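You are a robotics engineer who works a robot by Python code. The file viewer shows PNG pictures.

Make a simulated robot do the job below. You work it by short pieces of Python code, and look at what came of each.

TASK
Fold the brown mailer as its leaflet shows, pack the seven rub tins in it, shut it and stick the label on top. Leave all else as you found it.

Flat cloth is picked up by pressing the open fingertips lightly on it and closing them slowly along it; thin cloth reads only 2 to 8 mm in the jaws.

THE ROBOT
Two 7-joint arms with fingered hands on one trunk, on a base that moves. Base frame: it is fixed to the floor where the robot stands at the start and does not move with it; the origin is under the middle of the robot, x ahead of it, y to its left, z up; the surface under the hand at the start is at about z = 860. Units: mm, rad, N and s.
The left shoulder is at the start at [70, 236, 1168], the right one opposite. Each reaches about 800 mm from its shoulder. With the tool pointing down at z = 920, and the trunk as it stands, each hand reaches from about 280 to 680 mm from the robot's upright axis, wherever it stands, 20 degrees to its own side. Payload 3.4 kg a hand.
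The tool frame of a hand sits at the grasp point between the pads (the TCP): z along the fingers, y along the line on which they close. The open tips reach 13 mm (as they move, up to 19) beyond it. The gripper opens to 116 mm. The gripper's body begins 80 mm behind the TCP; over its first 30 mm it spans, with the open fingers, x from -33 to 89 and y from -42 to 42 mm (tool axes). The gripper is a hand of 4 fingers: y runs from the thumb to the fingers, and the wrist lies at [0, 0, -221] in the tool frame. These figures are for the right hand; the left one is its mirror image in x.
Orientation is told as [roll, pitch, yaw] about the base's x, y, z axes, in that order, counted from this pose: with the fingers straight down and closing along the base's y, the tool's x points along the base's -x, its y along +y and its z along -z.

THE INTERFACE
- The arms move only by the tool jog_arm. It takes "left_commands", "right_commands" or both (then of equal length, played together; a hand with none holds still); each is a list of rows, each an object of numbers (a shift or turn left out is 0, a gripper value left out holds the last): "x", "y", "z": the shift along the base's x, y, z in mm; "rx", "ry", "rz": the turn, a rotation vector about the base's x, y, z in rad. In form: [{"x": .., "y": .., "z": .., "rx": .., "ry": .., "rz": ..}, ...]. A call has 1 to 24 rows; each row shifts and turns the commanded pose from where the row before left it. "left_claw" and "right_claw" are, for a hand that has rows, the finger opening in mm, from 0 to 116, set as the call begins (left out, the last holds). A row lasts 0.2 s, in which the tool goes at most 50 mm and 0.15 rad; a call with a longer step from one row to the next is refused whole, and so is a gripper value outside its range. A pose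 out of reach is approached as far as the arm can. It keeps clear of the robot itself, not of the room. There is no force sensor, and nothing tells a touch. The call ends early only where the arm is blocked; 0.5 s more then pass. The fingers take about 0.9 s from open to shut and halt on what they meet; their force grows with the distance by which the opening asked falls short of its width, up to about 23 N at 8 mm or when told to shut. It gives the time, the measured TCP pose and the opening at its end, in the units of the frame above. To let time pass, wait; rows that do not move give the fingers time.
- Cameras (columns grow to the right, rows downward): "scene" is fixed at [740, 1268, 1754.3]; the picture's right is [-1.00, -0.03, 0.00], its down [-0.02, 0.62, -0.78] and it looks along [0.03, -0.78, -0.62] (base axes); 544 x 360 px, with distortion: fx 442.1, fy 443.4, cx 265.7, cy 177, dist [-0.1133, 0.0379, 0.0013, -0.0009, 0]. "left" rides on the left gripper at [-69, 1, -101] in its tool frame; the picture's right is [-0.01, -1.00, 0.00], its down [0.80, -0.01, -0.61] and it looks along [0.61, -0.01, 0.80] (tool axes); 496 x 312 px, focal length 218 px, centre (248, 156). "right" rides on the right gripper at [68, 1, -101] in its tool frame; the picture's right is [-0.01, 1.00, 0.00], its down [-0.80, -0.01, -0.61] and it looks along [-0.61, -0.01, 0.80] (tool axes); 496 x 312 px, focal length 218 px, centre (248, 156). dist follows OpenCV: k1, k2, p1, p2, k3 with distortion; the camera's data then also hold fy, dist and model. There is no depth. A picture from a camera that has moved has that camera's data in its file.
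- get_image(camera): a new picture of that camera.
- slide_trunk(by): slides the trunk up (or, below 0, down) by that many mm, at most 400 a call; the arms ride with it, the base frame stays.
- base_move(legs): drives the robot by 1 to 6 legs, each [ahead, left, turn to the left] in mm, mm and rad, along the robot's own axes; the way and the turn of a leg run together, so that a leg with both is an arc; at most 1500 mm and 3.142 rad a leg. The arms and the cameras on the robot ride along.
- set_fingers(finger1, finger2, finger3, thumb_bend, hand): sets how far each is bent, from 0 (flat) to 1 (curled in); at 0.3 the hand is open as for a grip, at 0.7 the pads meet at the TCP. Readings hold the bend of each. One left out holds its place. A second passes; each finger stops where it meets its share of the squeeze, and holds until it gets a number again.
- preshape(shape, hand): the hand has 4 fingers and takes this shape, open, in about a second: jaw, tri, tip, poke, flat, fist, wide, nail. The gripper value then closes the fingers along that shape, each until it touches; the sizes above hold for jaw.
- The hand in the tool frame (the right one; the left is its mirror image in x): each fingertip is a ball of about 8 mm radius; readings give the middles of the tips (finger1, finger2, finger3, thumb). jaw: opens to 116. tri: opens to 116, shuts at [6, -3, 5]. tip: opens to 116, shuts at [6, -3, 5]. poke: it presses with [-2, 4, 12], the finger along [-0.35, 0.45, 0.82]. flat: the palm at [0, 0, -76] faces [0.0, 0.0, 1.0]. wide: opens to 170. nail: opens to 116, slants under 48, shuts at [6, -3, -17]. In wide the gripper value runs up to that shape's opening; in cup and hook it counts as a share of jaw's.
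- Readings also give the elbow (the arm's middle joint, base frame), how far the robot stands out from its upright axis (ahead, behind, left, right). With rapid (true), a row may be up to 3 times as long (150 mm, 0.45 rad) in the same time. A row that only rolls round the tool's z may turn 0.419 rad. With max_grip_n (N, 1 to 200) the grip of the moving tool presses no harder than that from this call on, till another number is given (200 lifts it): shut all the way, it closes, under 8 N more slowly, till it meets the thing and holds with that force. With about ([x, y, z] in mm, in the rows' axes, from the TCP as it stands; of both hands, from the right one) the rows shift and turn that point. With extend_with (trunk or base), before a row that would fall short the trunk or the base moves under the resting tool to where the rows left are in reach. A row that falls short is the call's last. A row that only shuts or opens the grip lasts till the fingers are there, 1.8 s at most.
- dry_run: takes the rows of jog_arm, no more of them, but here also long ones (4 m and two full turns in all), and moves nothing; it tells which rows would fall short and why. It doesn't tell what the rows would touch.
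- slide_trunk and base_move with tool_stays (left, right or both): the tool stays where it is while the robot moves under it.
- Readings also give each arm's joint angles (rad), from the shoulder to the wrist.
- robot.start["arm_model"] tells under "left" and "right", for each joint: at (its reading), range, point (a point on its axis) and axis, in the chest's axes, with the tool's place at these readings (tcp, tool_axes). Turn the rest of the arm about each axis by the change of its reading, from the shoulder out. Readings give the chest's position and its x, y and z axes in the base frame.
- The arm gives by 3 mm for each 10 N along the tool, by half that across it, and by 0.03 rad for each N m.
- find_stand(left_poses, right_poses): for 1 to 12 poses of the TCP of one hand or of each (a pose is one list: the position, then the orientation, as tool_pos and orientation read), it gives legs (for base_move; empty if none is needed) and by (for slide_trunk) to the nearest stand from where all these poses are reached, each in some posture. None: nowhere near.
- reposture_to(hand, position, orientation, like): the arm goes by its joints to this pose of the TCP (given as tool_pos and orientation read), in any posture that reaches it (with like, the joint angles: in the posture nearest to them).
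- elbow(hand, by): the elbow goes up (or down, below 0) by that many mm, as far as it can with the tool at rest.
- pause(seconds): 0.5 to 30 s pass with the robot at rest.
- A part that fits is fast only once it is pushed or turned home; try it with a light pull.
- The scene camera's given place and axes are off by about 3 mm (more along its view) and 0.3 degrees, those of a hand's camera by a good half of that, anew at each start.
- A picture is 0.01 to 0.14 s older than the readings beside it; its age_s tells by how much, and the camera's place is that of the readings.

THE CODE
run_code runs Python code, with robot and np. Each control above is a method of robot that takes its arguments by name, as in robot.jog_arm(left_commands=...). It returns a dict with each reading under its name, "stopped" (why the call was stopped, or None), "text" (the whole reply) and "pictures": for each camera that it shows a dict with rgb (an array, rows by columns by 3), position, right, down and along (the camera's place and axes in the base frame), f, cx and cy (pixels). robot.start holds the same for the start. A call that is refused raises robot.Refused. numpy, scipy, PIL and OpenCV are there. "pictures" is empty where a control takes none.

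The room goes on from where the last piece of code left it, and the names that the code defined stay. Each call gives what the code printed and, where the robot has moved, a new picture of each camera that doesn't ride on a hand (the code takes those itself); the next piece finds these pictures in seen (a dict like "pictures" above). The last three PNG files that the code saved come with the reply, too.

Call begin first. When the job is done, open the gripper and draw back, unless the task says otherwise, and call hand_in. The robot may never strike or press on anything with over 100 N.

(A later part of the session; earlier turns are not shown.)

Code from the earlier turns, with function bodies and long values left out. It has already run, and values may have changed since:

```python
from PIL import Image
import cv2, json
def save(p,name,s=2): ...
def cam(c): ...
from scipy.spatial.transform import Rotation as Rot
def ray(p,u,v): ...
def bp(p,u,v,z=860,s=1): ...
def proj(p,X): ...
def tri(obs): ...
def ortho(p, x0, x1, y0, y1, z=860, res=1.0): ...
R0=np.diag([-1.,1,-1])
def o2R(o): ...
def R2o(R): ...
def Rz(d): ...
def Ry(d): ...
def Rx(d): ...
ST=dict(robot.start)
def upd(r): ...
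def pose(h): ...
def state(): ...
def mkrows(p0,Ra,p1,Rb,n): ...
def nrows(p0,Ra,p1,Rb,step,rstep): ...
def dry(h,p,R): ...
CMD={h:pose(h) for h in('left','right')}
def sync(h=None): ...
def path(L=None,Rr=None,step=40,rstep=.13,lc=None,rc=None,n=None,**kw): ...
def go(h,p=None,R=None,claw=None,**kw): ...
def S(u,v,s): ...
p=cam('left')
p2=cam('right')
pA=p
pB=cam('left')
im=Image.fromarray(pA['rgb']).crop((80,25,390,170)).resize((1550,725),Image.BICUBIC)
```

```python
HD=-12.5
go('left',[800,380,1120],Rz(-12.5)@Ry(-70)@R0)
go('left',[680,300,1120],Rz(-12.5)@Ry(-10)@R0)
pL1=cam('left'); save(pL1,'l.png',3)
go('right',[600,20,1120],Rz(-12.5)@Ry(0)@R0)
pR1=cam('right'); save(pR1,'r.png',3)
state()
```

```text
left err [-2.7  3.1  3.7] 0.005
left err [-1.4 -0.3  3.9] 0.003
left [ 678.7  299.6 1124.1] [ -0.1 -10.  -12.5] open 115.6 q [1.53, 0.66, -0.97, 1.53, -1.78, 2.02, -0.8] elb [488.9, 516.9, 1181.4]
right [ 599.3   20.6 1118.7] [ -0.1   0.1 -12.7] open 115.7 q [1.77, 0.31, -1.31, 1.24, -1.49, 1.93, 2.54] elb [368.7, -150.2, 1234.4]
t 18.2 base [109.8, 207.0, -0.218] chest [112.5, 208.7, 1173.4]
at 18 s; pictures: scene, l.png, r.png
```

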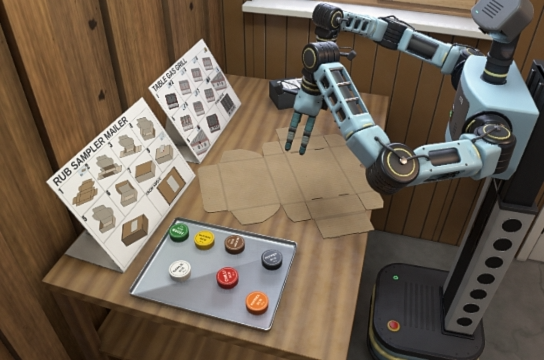

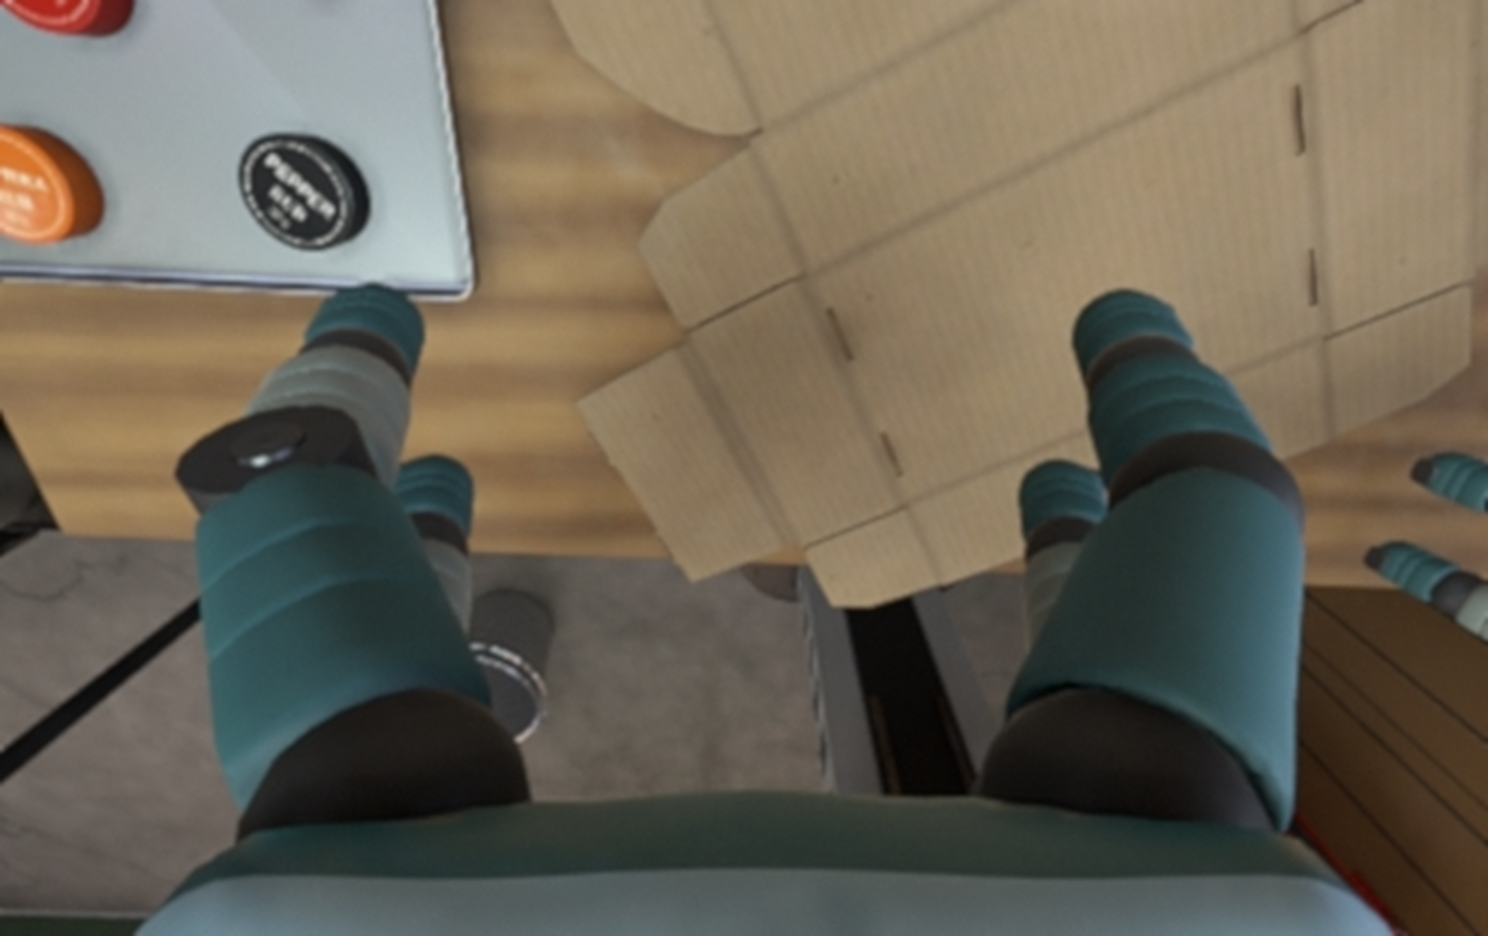

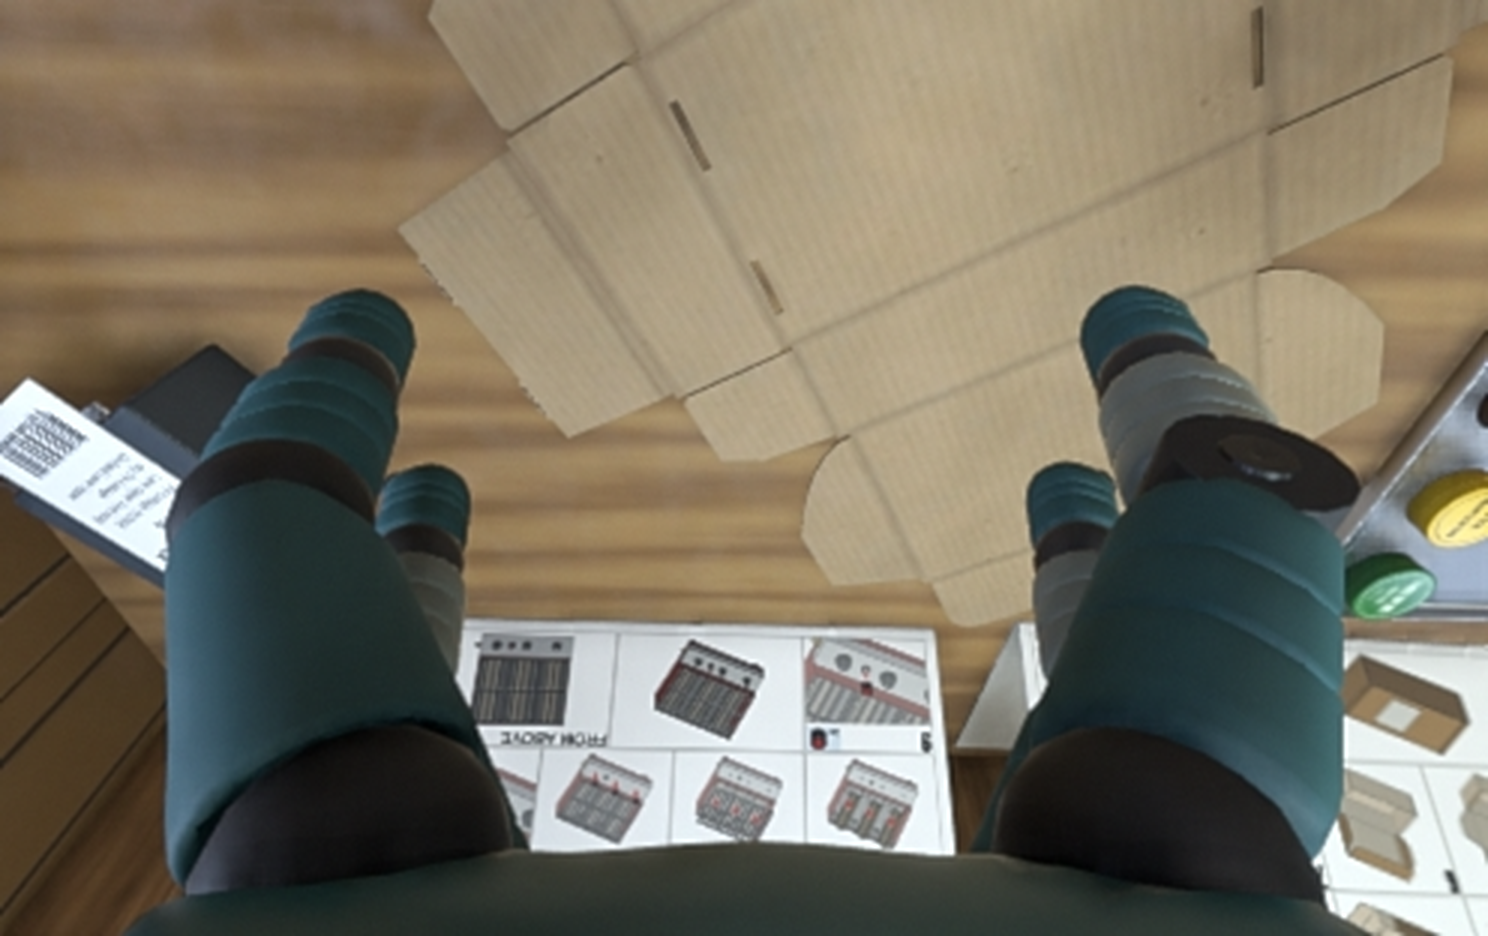

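```python
for n,a,b in [('slotLB_back',(829,309),(1258,86)),('slotLB_front',(850,360),(1257,7)),('slotRB_back',(1297,86),(779,314)),('slotRB_front',(1301,154),(756,262)),
   ('slotRF_back',(1312,250),(707,168)),('slotRF_front',(1314,304),(675,102)),('LBear',(638,247),(1443,163)),('RFear',(1469,360),(429,15)),('LBcorner',(804,276),(1269,132)),('RBcorner',(1302,31),(790,350))]:
    print(n,tri([(pL1,*S(*a,3)),(pR1,*S(*b,3))]))
def orthoF(p,org,ang,u0,u1,v0,v1,z,res=0.5):
    us=np.arange(u1,u0,-res); vs=np.arange(v1,v0,-res)
    V,U=np.meshgrid(vs,us); c,s=np.cos(np.radians(ang)),np.sin(np.radians(ang))
    X=org[0]+c*U-s*V; Y=org[1]+s*U+c*V
    Pts=np.stack([X.ravel(),Y.ravel(),np.full(X.size,z)],1)
    uv=proj(p,Pts).astype(np.float32)
    bad=((Pts-p['position'])@p['along'])<1; uv[bad]=-10
    im=cv2.remap(np.asarray(p['rgb']).astype(np.uint8),uv[:,0].reshape(X.shape),uv[:,1].reshape(X.shape),cv2.INTER_CUBIC)
    for u in range(int(np.ceil(u0/50))*50,int(u1),50):
        y=int((u1-u)/res); cv2.line(im,(0,y),(12,y),(255,0,0),1); cv2.putText(im,str(u),(14,y+4),0,.45,(255,255,0),1)
        for v in range(int(np.ceil(v0/50))*50,int(v1),50):
            cv2.drawMarker(im,(int((v1-v)/res),y),(0,0,255),cv2.MARKER_CROSS,7,1)
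    for v in range(int(np.ceil(v0/50))*50,int(v1),50):
        x=int((v1-v)/res); cv2.putText(im,str(v),(x-14,14),0,.45,(255,255,0),1)
    return im
Image.fromarray(orthoF(pL1,(600,110),15,-200,400,-350,350,862)).save('ol.png')
Image.fromarray(orthoF(pR1,(600,110),15,-200,400,-350,350,862)).save('or.png')
```

```text
slotLB_back (array([630.6, 261.4, 864.3]), [0.9, 0.9])
slotLB_front (array([598. , 254.1, 863.5]), [0.5, 0.5])
slotRB_back (array([690.8,  19.5, 861.8]), [2.2, 2.2])
slotRB_front (array([658.3,  12.9, 862. ]), [1.7, 1.7])
slotRF_back (array([606.3,  -1.3, 860.9]), [0.9, 0.9])
slotRF_front (array([574.3,  -8.7, 859.7]), [0.8, 0.8])
LBear (array([685.9, 355.6, 869.1]), [1.4, 1.4])
RFear (array([ 516.1, -109.8,  853.9]), [0.3, 0.3])
LBcorner (array([652.2, 271.6, 864.7]), [1.9, 1.9])
RBcorner (array([714.3,  21.4, 862.7]), [2.4, 2.4])
at 18 s; pictures: ol.png, or.png
```

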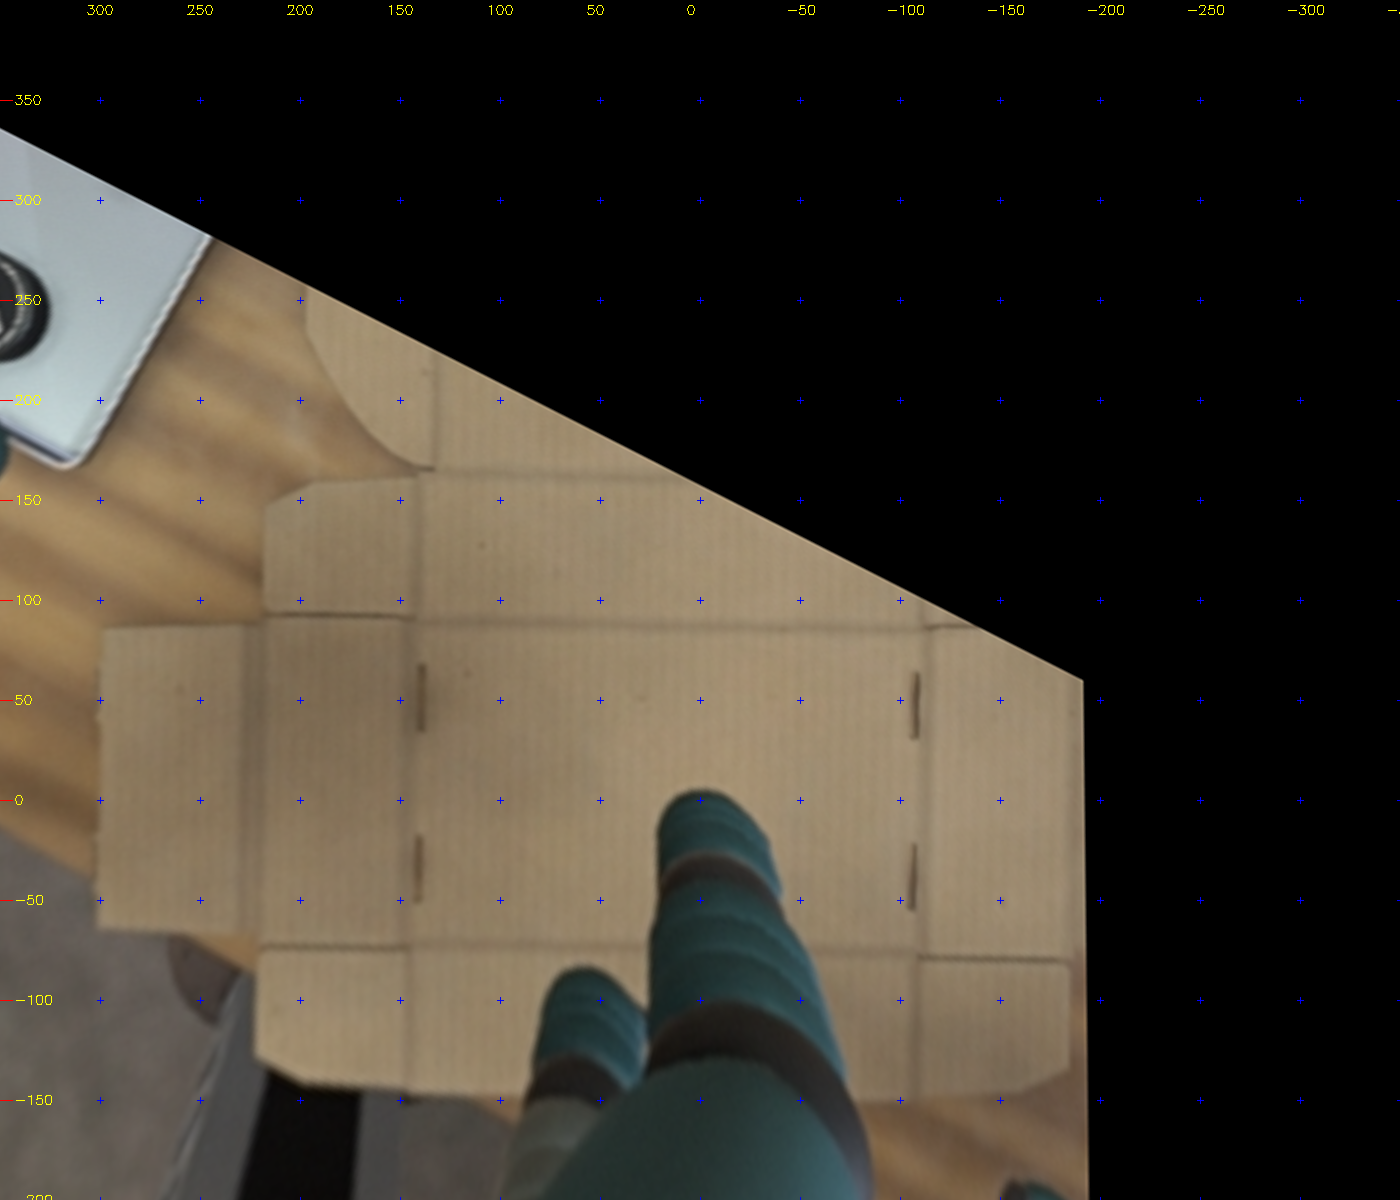

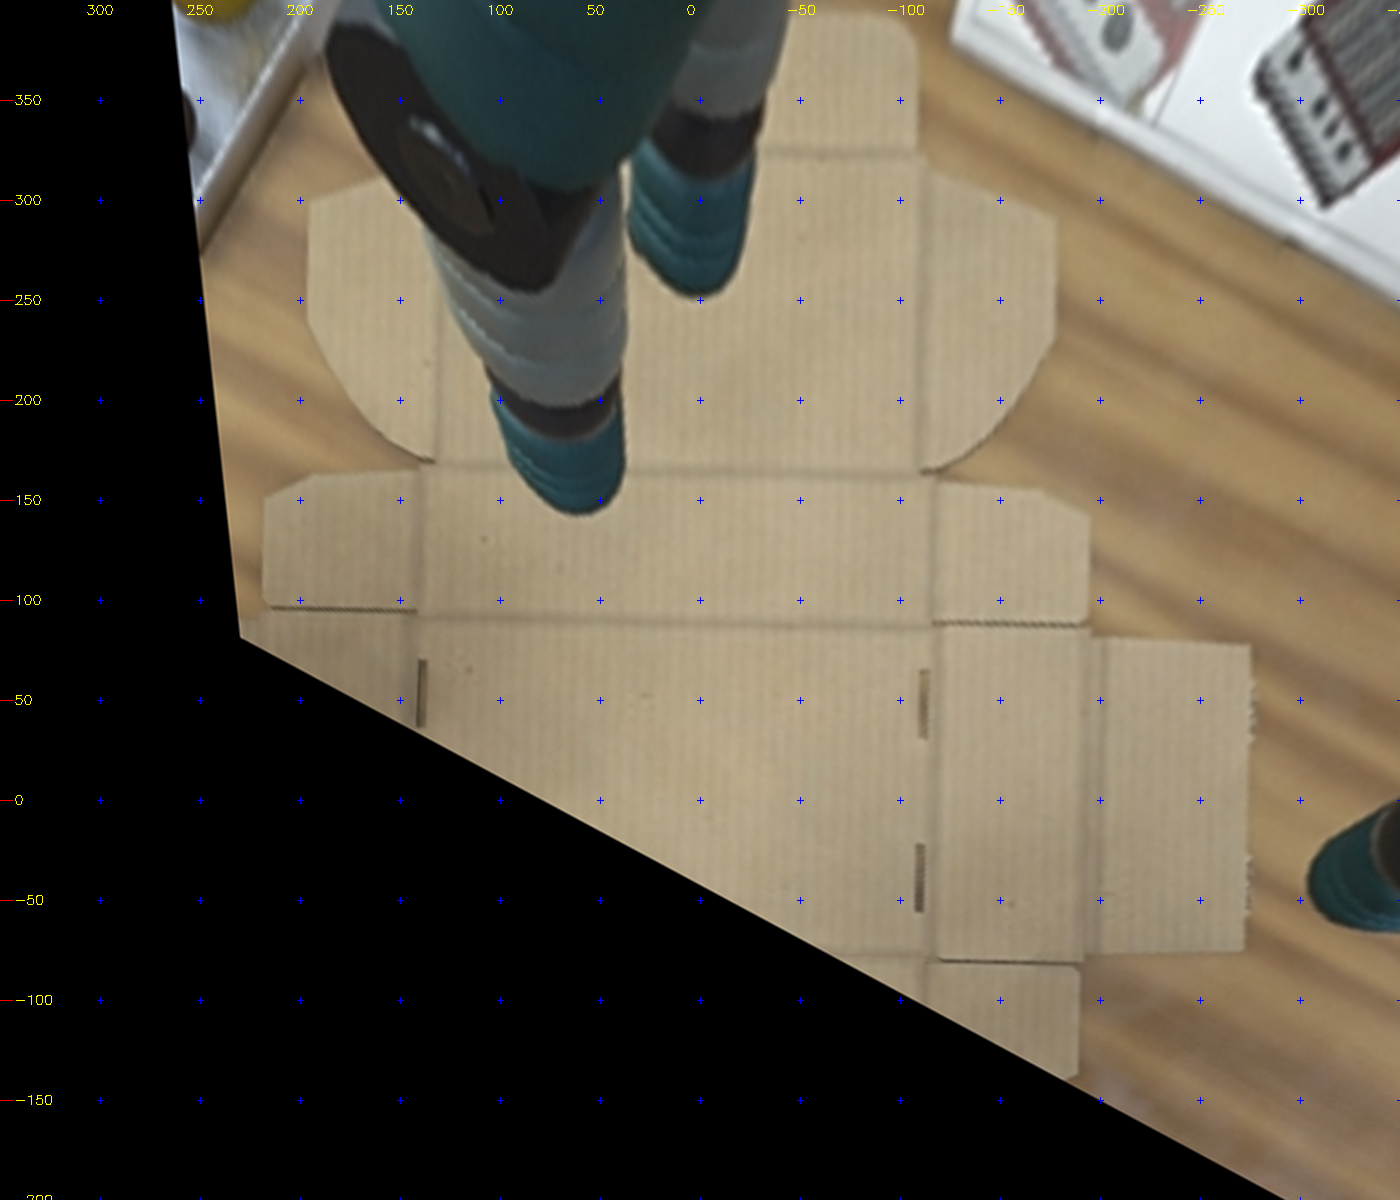

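```python
RT=Rz(HD)
def T(n,t,z): # table frame: origin under robot stand
    return np.array([109.8,207.0,0])+RT@np.array([n,t,z],float)
def Ti(p): return RT.T@(np.array(p,float)-np.array([109.8,207.0,0]))
# left hand in the middle; right camera looks at it from the right
print(dry('right',T(470,-120,1030),RT@Rz(90)@Ry(-53)@R0))
print(dry('right',T(470,-60,1060),RT@Rx(90)@Rz(90)@R0))
print(dry('right',T(470,-60,1060),RT@Rx(75)@Rz(-90)@R0))
print(dry('right',T(400,-60,1060),RT@Rz(0)@Ry(-53)@R0))
print(dry('left',T(470,100,1060),RT@Rz(-90)@R0))
print(dry('left',T(470,100,1060),RT@Rz(90)@R0))
```

```text
every row is in reach
right fingertips at the last pose, as now bent (base frame): [[475.0, -6.0, 1014.0], [480.0, 16.0, 1044.0], [609.0, -12.0, 1044.0], [604.0, -34.0, 1013.0]]
every row is in reach
right fingertips at the last pose, as now bent (base frame): [[491.0, 64.0, 1042.0], [491.0, 64.0, 1080.0], [620.0, 36.0, 1081.0], [620.0, 36.0, 1043.0]]
every row is in reach
right fingertips at the last pose, as now bent (base frame): [[621.0, 41.0, 1078.0], [619.0, 31.0, 1042.0], [490.0, 60.0, 1041.0], [492.0, 70.0, 1078.0]]
right hand would fall short: row 6, 7 (row 6: joint 6, 7 at its end (1 is at the shoulder); short by 15.0 mm and 0.105 rad; the last pose is in reach with the trunk moved by -50.0 mm; with extend_with the robot looks for a place from which the rows are in reach)
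right fingertips at the last pose, as now bent (base frame): [[493.0, 127.0, 1043.0], [515.0, 122.0, 1073.0], [487.0, -7.0, 1073.0], [465.0, -2.0, 1043.0]]
every row is in reach
left fingertips at the last pose, as now bent (base frame): [[649.0, 168.0, 1054.0], [657.0, 205.0, 1054.0], [528.0, 234.0, 1053.0], [520.0, 197.0, 1053.0]]
every row is in reach
left fingertips at the last pose, as now bent (base frame): [[528.0, 234.0, 1054.0], [520.0, 197.0, 1054.0], [648.0, 168.0, 1053.0], [657.0, 205.0, 1053.0]]
at 18 s; pictures: scene
```

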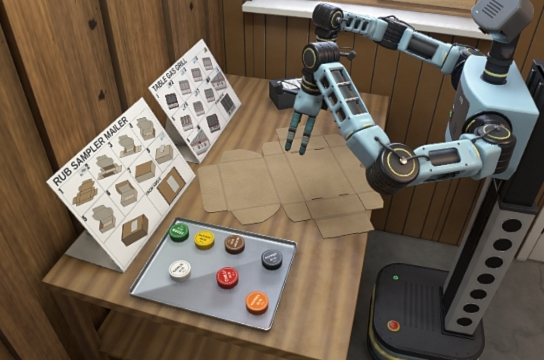

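```python
go('left',T(480,110,1060),RT@Rz(-90)@R0)
go('right',T(480,-130,1080),RT@Rx(50)@Rz(-90)@R0)
go('right',T(480,-20,1020),RT@Rx(105)@Rz(-90)@R0)
ims=[]
def tips(h): return np.array(ST[h+'_fingertips'])
for sh,op in [('jaw',None),('flat',None),('poke',None),('fist',None),('nail',None),('nail',30)]:
    if op is None: upd(robot.preshape(shape=sh,hand='left'))
    else: go('left',claw=op)
    print(sh,op,ST['left_opening'],ST['left_bend'],tips('left').tolist())
    ims.append(cam('right')['rgb'])
Image.fromarray(np.vstack([np.hstack(ims[0:2]),np.hstack(ims[2:4]),np.hstack(ims[4:6])])).resize((1488,1404),Image.LANCZOS).save('m.png')
state()
```

```text
left err [-3.4 -2.2  3.3] 0.003
t: 24.8
left_tool_pos: [598.4, 208.2, 1063.3]
left_orientation: [-0.002, 0.002, -1.789]
left_opening: 115.6
left_shape: jaw
left_bend: [0.3, 0.3, 0.3, 0.3]
left_fingertips: [[-19.0, 66.1, 4.7], [18.5, 66.3, 4.8], [19.3, -65.7, 5.7], [-19.1, -65.9, 5.1]]
left_joint angles: [1.712, 0.555, -1.407, 1.623, -1.436, 1.801, -2.044]
left_elbow: [491.4, 484.9, 1212.0]
right_tool_pos: [557.5, -16.9, 1083.4]
right_orientation: [0.136, 0.759, -1.456]
right_opening: 115.7
right_shape: jaw
right_bend: [0.3, 0.3, 0.3, 0.3]
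right_fingertips: [[19.1, 65.6, 5.1], [-19.3, 66.5, 4.9], [-18.6, -66.4, 4.5], [18.7, -
jaw None 115.6 [0.3, 0.3, 0.3, 0.3] [[-19.0, 66.1, 4.7], [18.5, 66.3, 4.8], [19.3, -65.7, 5.7], [-19.1, -65.9, 5.1]]
flat None 0.1 [0.51, 0.63, 0.62, 0.0] [[-19.5, 30.0, 15.9], [18.4, 12.6, 12.8], [19.1, -12.8, 14.5], [-18.9, 20.0, 2.6]]
poke None 0.1 [0.73, 0.73, 0.73, 0.27] [[-18.7, 12.2, -17.9], [19.1, 12.3, -17.3], [19.2, -12.9, -18.6], [-3.4, 4.2, 4.8]]
fist None 0.1 [0.79, 0.65, 0.75, 0.7] [[-19.1, -14.3, 2.5], [19.0, 10.4, 12.5], [18.7, 5.2, 5.5], [-7.4, -0.1, 6.2]]
nail None 114.5 [0.42, 0.4, 0.43, 0.31] [[-18.7, 47.5, 12.3], [18.9, 51.3, 9.2], [19.4, -47.0, 10.3], [-14.9, -59.8, 7.1]]
left err [-3.7 -2.1  3.2] 0.002
nail 30 29.8 [0.64, 0.64, 0.64, 0.48] [[-19.3, 23.2, -16.8], [18.8, 23.6, -17.3], [18.8, -23.2, -16.7], [-19.7, -23.8, -16.9]]
left [ 598.5  208.4 1063.2] [  -0.1    0.  -102.5] open 29.8 q [1.72, 0.56, -1.4, 1.62, -1.44, 1.8, -2.04] elb [493.1, 488.7, 1209.7]
right [ 575.    83.6 1020.7] [-179.    74.8   78.3] open 115.7 q [1.44, 0.73, -2.05, 1.52, 0.67, 1.1, 2.27] elb [300.3, -245.1, 1128.5]
t 34.9 base [109.8, 207.0, -0.218] chest [111.6, 207.6, 1170.8]
at 35 s; pictures: scene, m.png
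```

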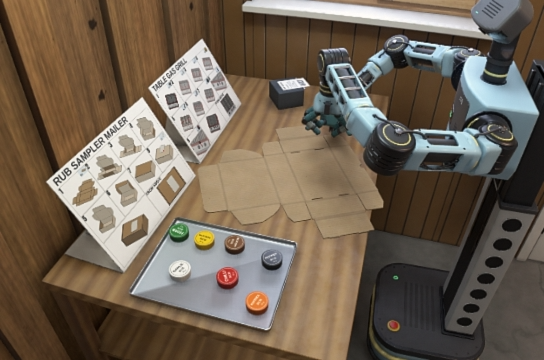

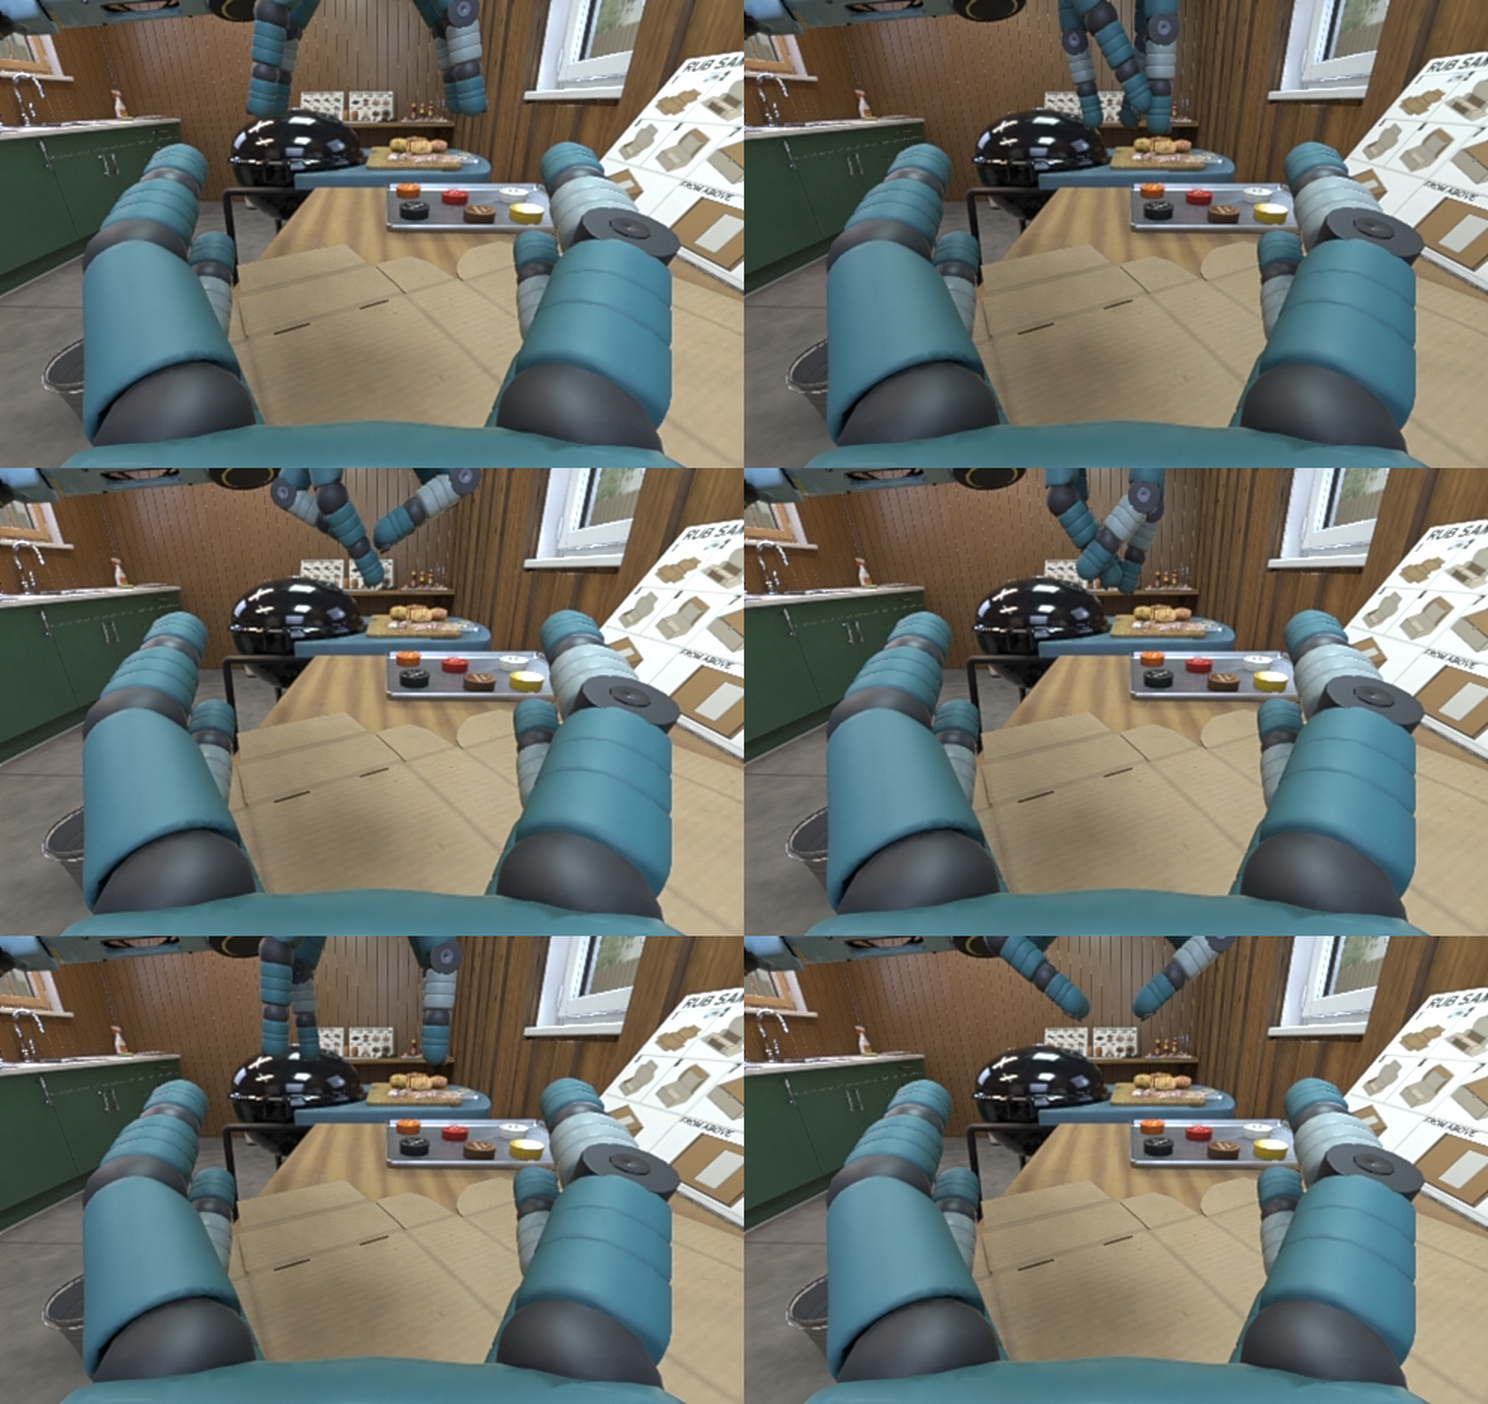

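```python
go('right',T(480,35,1010),RT@Rx(110)@Rz(-90)@R0)
ims=[]
def shot(c='right'):
    p=cam(c); return p
pn=shot(); ims.append(pn['rgb'][0:130,130:370]); print(tips('left').tolist()); poseN=pose('left')
go('left',claw=48); ims.append(shot()['rgb'][0:130,130:370]); print(ST['left_opening'],tips('left').tolist())
go('left',claw=4); ims.append(shot()['rgb'][0:130,130:370]); print(ST['left_opening'],tips('left').tolist())
upd(robot.preshape(shape='jaw',hand='left'))
go('left',claw=40); ims.append(shot()['rgb'][0:130,130:370]); print(ST['left_opening'],tips('left').tolist())
go('left',claw=15); ims.append(shot()['rgb'][0:130,130:370]); print(ST['left_opening'],tips('left').tolist())
go('left',claw=0); pj=shot(); ims.append(pj['rgb'][0:130,130:370]); print(ST['left_opening'],tips('left').tolist())
Image.fromarray(np.vstack([np.hstack(ims[0:2]),np.hstack(ims[2:4]),np.hstack(ims[4:6])])).resize((1440,1170),Image.LANCZOS).save('m.png')
```

```text
right err [-0.8  2.8  0.7] 0.003
[[-19.3, 23.2, -16.8], [18.8, 23.6, -17.3], [18.8, -23.2, -16.7], [-19.7, -23.8, -16.9]]
left err [-3.3 -2.   2.9] 0.002
48.2 [[-19.2, 27.7, -13.6], [19.4, 28.5, -14.6], [18.9, -27.3, -14.4], [-18.7, -28.8, -14.1]]
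left err [-3.2 -1.9  2.9] 0.002
4.4 [[-18.2, 10.2, -18.1], [19.0, 10.5, -18.1], [19.3, -10.1, -18.1], [-19.4, -10.4, -18.2]]
left err [-3.2 -2.   2.9] 0.002
39.0 [[-18.8, 28.2, 5.3], [19.1, 28.0, 5.7], [19.0, -27.5, 4.9], [-18.7, -27.6, 5.0]]
left err [-3.2 -1.9  2.9] 0.002
15.3 [[-19.3, 13.7, 3.3], [18.5, 14.4, 3.8], [19.3, -13.7, 3.4], [-18.4, -14.7, 3.8]]
left err [-3.2 -2.   2.9] 0.002
0.0 [[-18.7, 5.5, 3.8], [18.9, 4.7, 4.8], [18.9, -5.3, 4.4], [-19.5, -3.0, 3.9]]
at 44 s; pictures: scene, m.png
```

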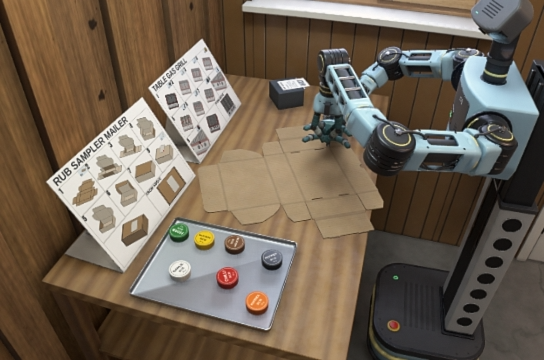

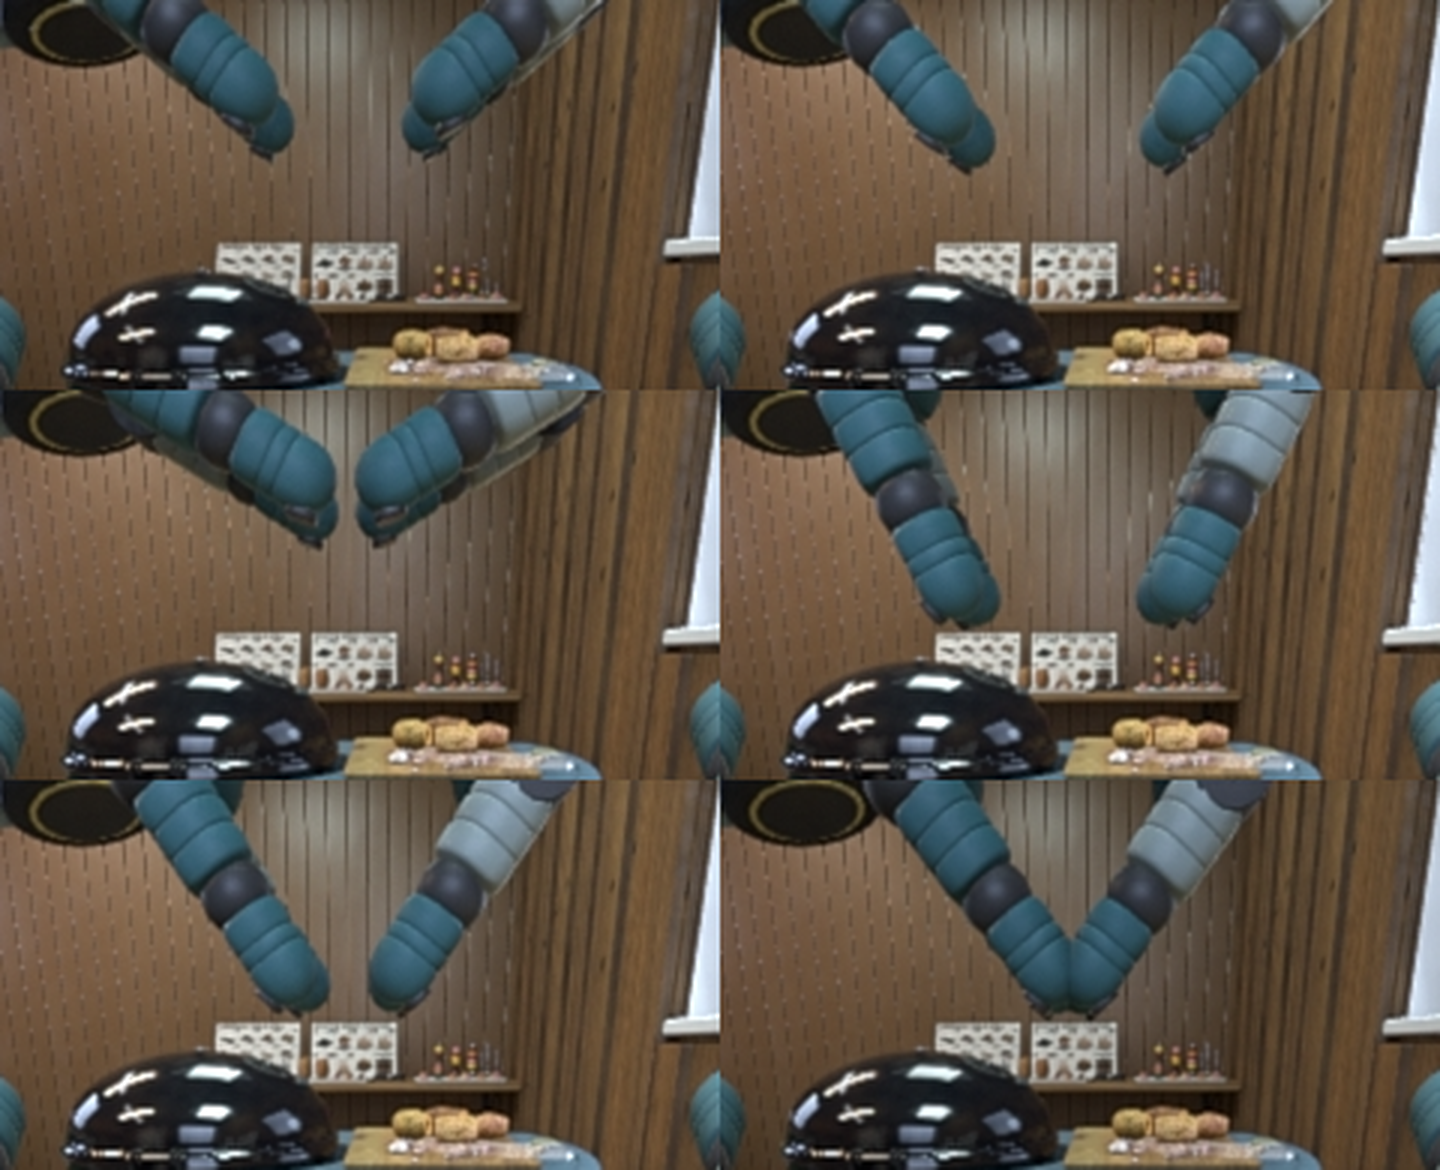

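```python
def path(L=None,Rr=None,step=40,rstep=.13,lc=None,rc=None,n=None,free=True,fine=False,quiet=False,**kw):
    """L,Rr: lists of (p,R) waypoints (same length if both); p or R may be None. free: start from the measured pose"""
    W={'left':L,'right':Rr}; hs=[h for h in W if W[h] is not None]
    if free:
        for h in hs: sync(h)
    rows={h:[] for h in hs}; cur={h:CMD[h] for h in hs}
    for i in range(len(W[hs[0]])):
        tg={}
        for h in hs:
            p,R=W[h][i]
            tg[h]=(cur[h][0] if p is None else np.array(p,float),cur[h][1] if R is None else R)
        m=n or max(nrows(*cur[h],*tg[h],step,rstep) for h in hs)
        for h in hs:
            rows[h]+=mkrows(*cur[h],*tg[h],m); cur[h]=tg[h]
    N=len(rows[hs[0]]); r=None
    for a in range(0,N,24):
        args={h+'_commands':rows[h][a:a+24] for h in hs}
        if a==0:
            if lc is not None: args['left_claw']=lc
            if rc is not None: args['right_claw']=rc
        r=upd(robot.jog_arm(**args,**kw))
        if r.get('stopped') or 'short' in r['text']:
            print('!!',[l for l in r['text'].split('\n') if 'short' in l or 'stop' in l]); 
            for h in hs: sync(h)
            r['bad']=True
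            return r
    for h in hs: CMD[h]=cur[h]
    if fine:
        for it in range(2):
            if max(np.linalg.norm(pose(h)[0]-cur[h][0]) for h in hs)<0.8: break
            r=upd(robot.jog_arm(**{h+'_commands':mkrows(*pose(h),*cur[h],1) for h in hs}))
    for h in hs:
        p,R=pose(h); e=p-cur[h][0]; a=Rot.from_matrix(R@cur[h][1].T).magnitude()
        if not quiet and (np.linalg.norm(e)>3.5 or a>.03): print(h,'err',e,round(a,3))
    return r
def claw(h,v,rows=1,**kw):
    return upd(robot.jog_arm(**{h+'_commands':[dict(x=0)]*rows,h+'_claw':v},**kw))
def rel(h,d,**kw):
    return go(h,CMD[h][0]+np.array(d,float),free=False,**kw)
def wtips(h):
    p,R=pose(h); return p+tips(h)@R.T
def dryp(h,W,short=True):
    cur=pose(h); rows=[]
    for p,R in W:
        p=cur[0] if p is None else np.array(p,float); R=cur[1] if R is None else R
        rows+=mkrows(*cur,p,R,max(1,int(np.ceil(Rot.from_matrix(R@cur[1].T).magnitude()/1.5)))); cur=(p,R)
    t=robot.dry_run(**{h+'_commands':rows})['text']
    return t.split('\n')[0]
go('right',T(480,-120,1050),RT@Rx(80)@Rz(-90)@R0)
go('left',T(450,260,1060),RT@R0,claw=116)
BC=np.array([603.1,125.3]); BA=13.9
W=[(T(480,-100,1020),RT@Rx(40)@Rz(-30)@R0),([*BC,960],Rz(BA)@R0),([*BC,880],None),(T(440,10,875),None),(T(410,-10,875),RT@R0)]
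print(dryp('right',W))
state()
```

```text
right err [-1.6 -4.   1.6] 0.007
every row is in reach
left [ 604.9  365.  1059.3] [  0.   -0.1 -12.7] open 116.3 q [1.71, 1.05, -1.41, 1.86, -1.42, 1.82, -0.74] elb [433.3, 607.5, 1202.6]
right [ 550.   -17.2 1052. ] [  -0.8   80.2 -103.4] open 115.7 q [1.92, 1.03, -2.29, 1.67, 0.21, 1.01, 2.75] elb [226.6, -288.3, 1210.1]
t 48.7 base [109.8, 207.0, -0.218] chest [111.3, 206.6, 1175.8]
at 49 s; pictures: scene
```

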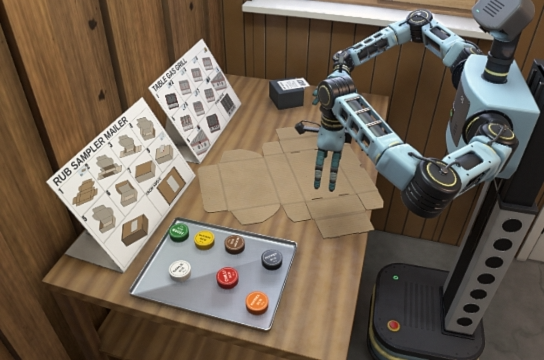

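```python
path(Rr=W[:2])
go('right',[*BC,890],Rz(BA)@R0,claw=100,fine=True,step=25)
for i in range(9):
    rel('right',[0,0,-2],quiet=True)
    print(CMD['right'][0][2].round(1),pose('right')[0],wtips('right')[:,2],tips('right')[:,1],tips('right')[:,2])
    if pose('right')[0][2]-CMD['right'][0][2]>2: break
p=cam('right'); save(p,'r.png',2)
```

```text
right err [ 3.5  0.4 -1.4] 0.006
888.0 [601.6 126.6 887.9] [882.8 883.1 882.9 883.4] [ 58.3  58.1 -58.4 -58.3] [5.2 4.8 4.9 4.5]
886.0 [602.2 126.5 887.1] [882.  882.3 882.1 882.6] [ 58.3  58.1 -58.4 -58.3] [5.2 4.8 4.9 4.5]
884.0 [602.3 125.8 884.8] [879.7 880.  879.8 880.3] [ 58.3  58.1 -58.4 -58.3] [5.2 4.8 4.9 4.5]
882.0 [601.3 127.  882.7] [877.6 877.9 877.7 878.2] [ 58.3  58.1 -58.4 -58.3] [5.2 4.8 4.9 4.5]
880.0 [601.5 126.8 880.6] [875.5 875.8 875.6 876.1] [ 58.3  58.1 -58.4 -58.3] [5.2 4.8 4.9 4.5]
878.0 [601.4 126.2 878.6] [873.5 873.8 873.6 874.1] [ 58.3  58.1 -58.4 -58.3] [5.2 4.8 4.9 4.5]
876.0 [601.5 126.3 875.7] [870.6 870.9 870.7 871.2] [ 58.3  58.1 -58.4 -58.3] [5.2 4.8 4.9 4.5]
874.0 [600.4 125.4 875.6] [870.5 870.8 870.6 871.1] [ 58.3  58.1 -58.4 -58.3] [5.2 4.8 4.9 4.5]
872.0 [600.5 125.4 875.3] [870.2 870.5 870.3 870.8] [ 58.3  58.1 -58.4 -58.3] [5.2 4.8 4.9 4.5]
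at 62 s; pictures: scene, r.png
```

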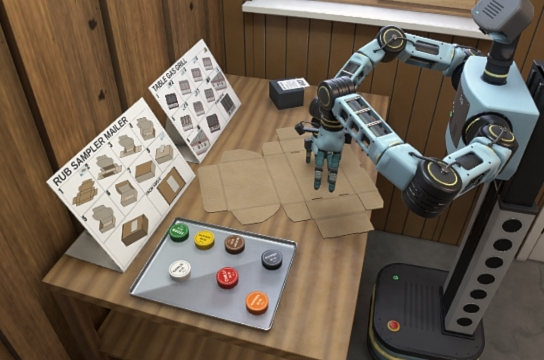

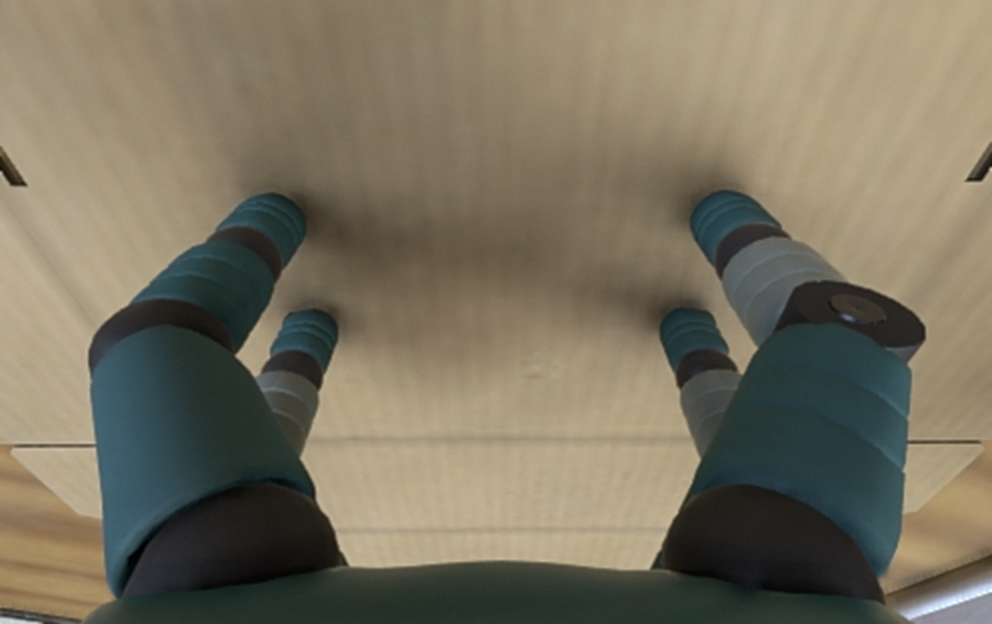

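```python
z=CMD['right'][0][2]
go('right',T(450,5,z),free=False,step=12,quiet=True); print(pose('right')[0])
go('right',T(412,-10,z),RT@R0,free=False,step=6,rstep=.04,quiet=True); print(pose('right')[0],Ti(pose('right')[0]))
ps=cam('scene')
Image.fromarray(orthoF(ps,(109.8,207),HD,200,950,-450,450,862,res=0.75)).save('o.png')
```

```text
[548.3 115.  875.4]
[508.3 109.  875.6] [410.3  -9.4 875.6]
at 66 s; pictures: scene, o.png
```

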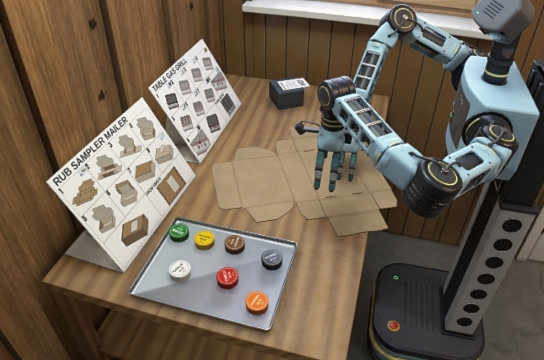

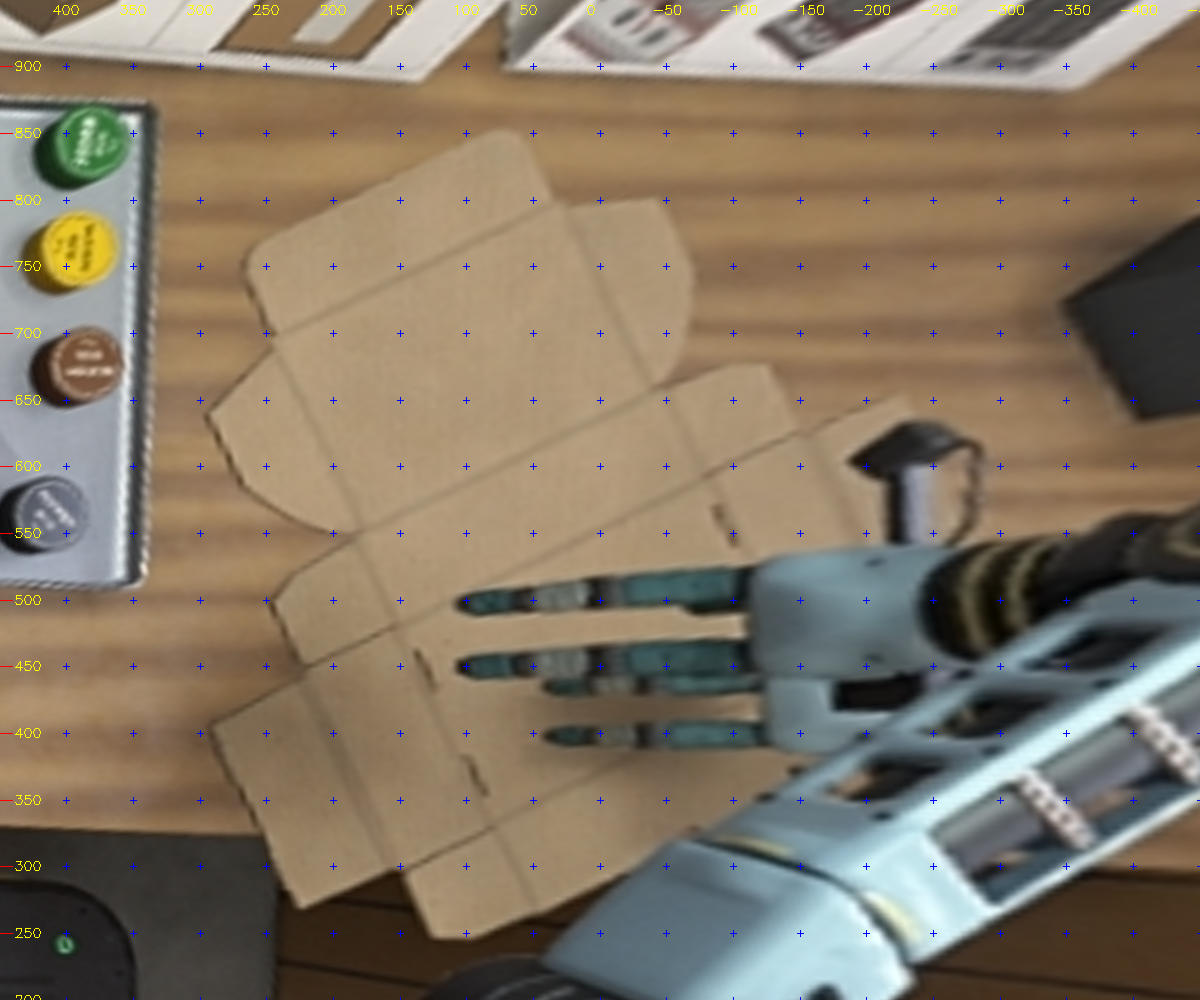

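```python
rel('right',[0,0,40],quiet=True)
BX=dict(c=np.array([460.,-1.]),a=24.5)   # blank centre and angle in table frame
def RB(): return Rz(HD+BX['a'])
def B(u,v,z): return T(*BX['c'],0)+RB()@np.array([u,v,0.])+np.array([0,0,z])
def Bi(p): return RB().T@(np.array(p,float)-T(*BX['c'],0))
WL=[(B(0,170,960),RB()@Rz(90)@R0)]; WR=[(B(0,-170,960),RB()@Rz(90)@R0)]
print(dryp('left',WL+[(B(0,170,875),None)]),dryp('right',WR+[(B(0,-170,875),None)]))
path(WL,WR,lc=100,rc=100,fine=True)
pl=cam('left'); pr=cam('right')
def ovB(p,z=862,u=(-200,250),v=(-350,350),res=.5): return orthoF(p,T(*BX['c'],0),HD+BX['a'],*u,*v,z,res)
Image.fromarray(np.vstack([ovB(pl,res=.7),ovB(pr,res=.7)])).save('o.png'); state()
```

```text
every row is in reach every row is in reach
left [522.6 271.2 960.1] [  0.1   0.2 101.9] open 101.4 q [1.64, 0.9, -1.61, 2.14, -1.52, 1.56, 1.67] elb [460.1, 573.8, 1183.4]
right [593.6 -59.7 959.7] [  0.1   0.1 101.9] open 99.8 q [1.97, 0.51, -2.12, 1.47, -1.18, 1.29, 0.38] elb [331.5, -198.4, 1255.1]
t 73.1 base [109.8, 207.0, -0.218] chest [111.9, 206.9, 1171.7]
at 73 s; pictures: scene, o.png
```

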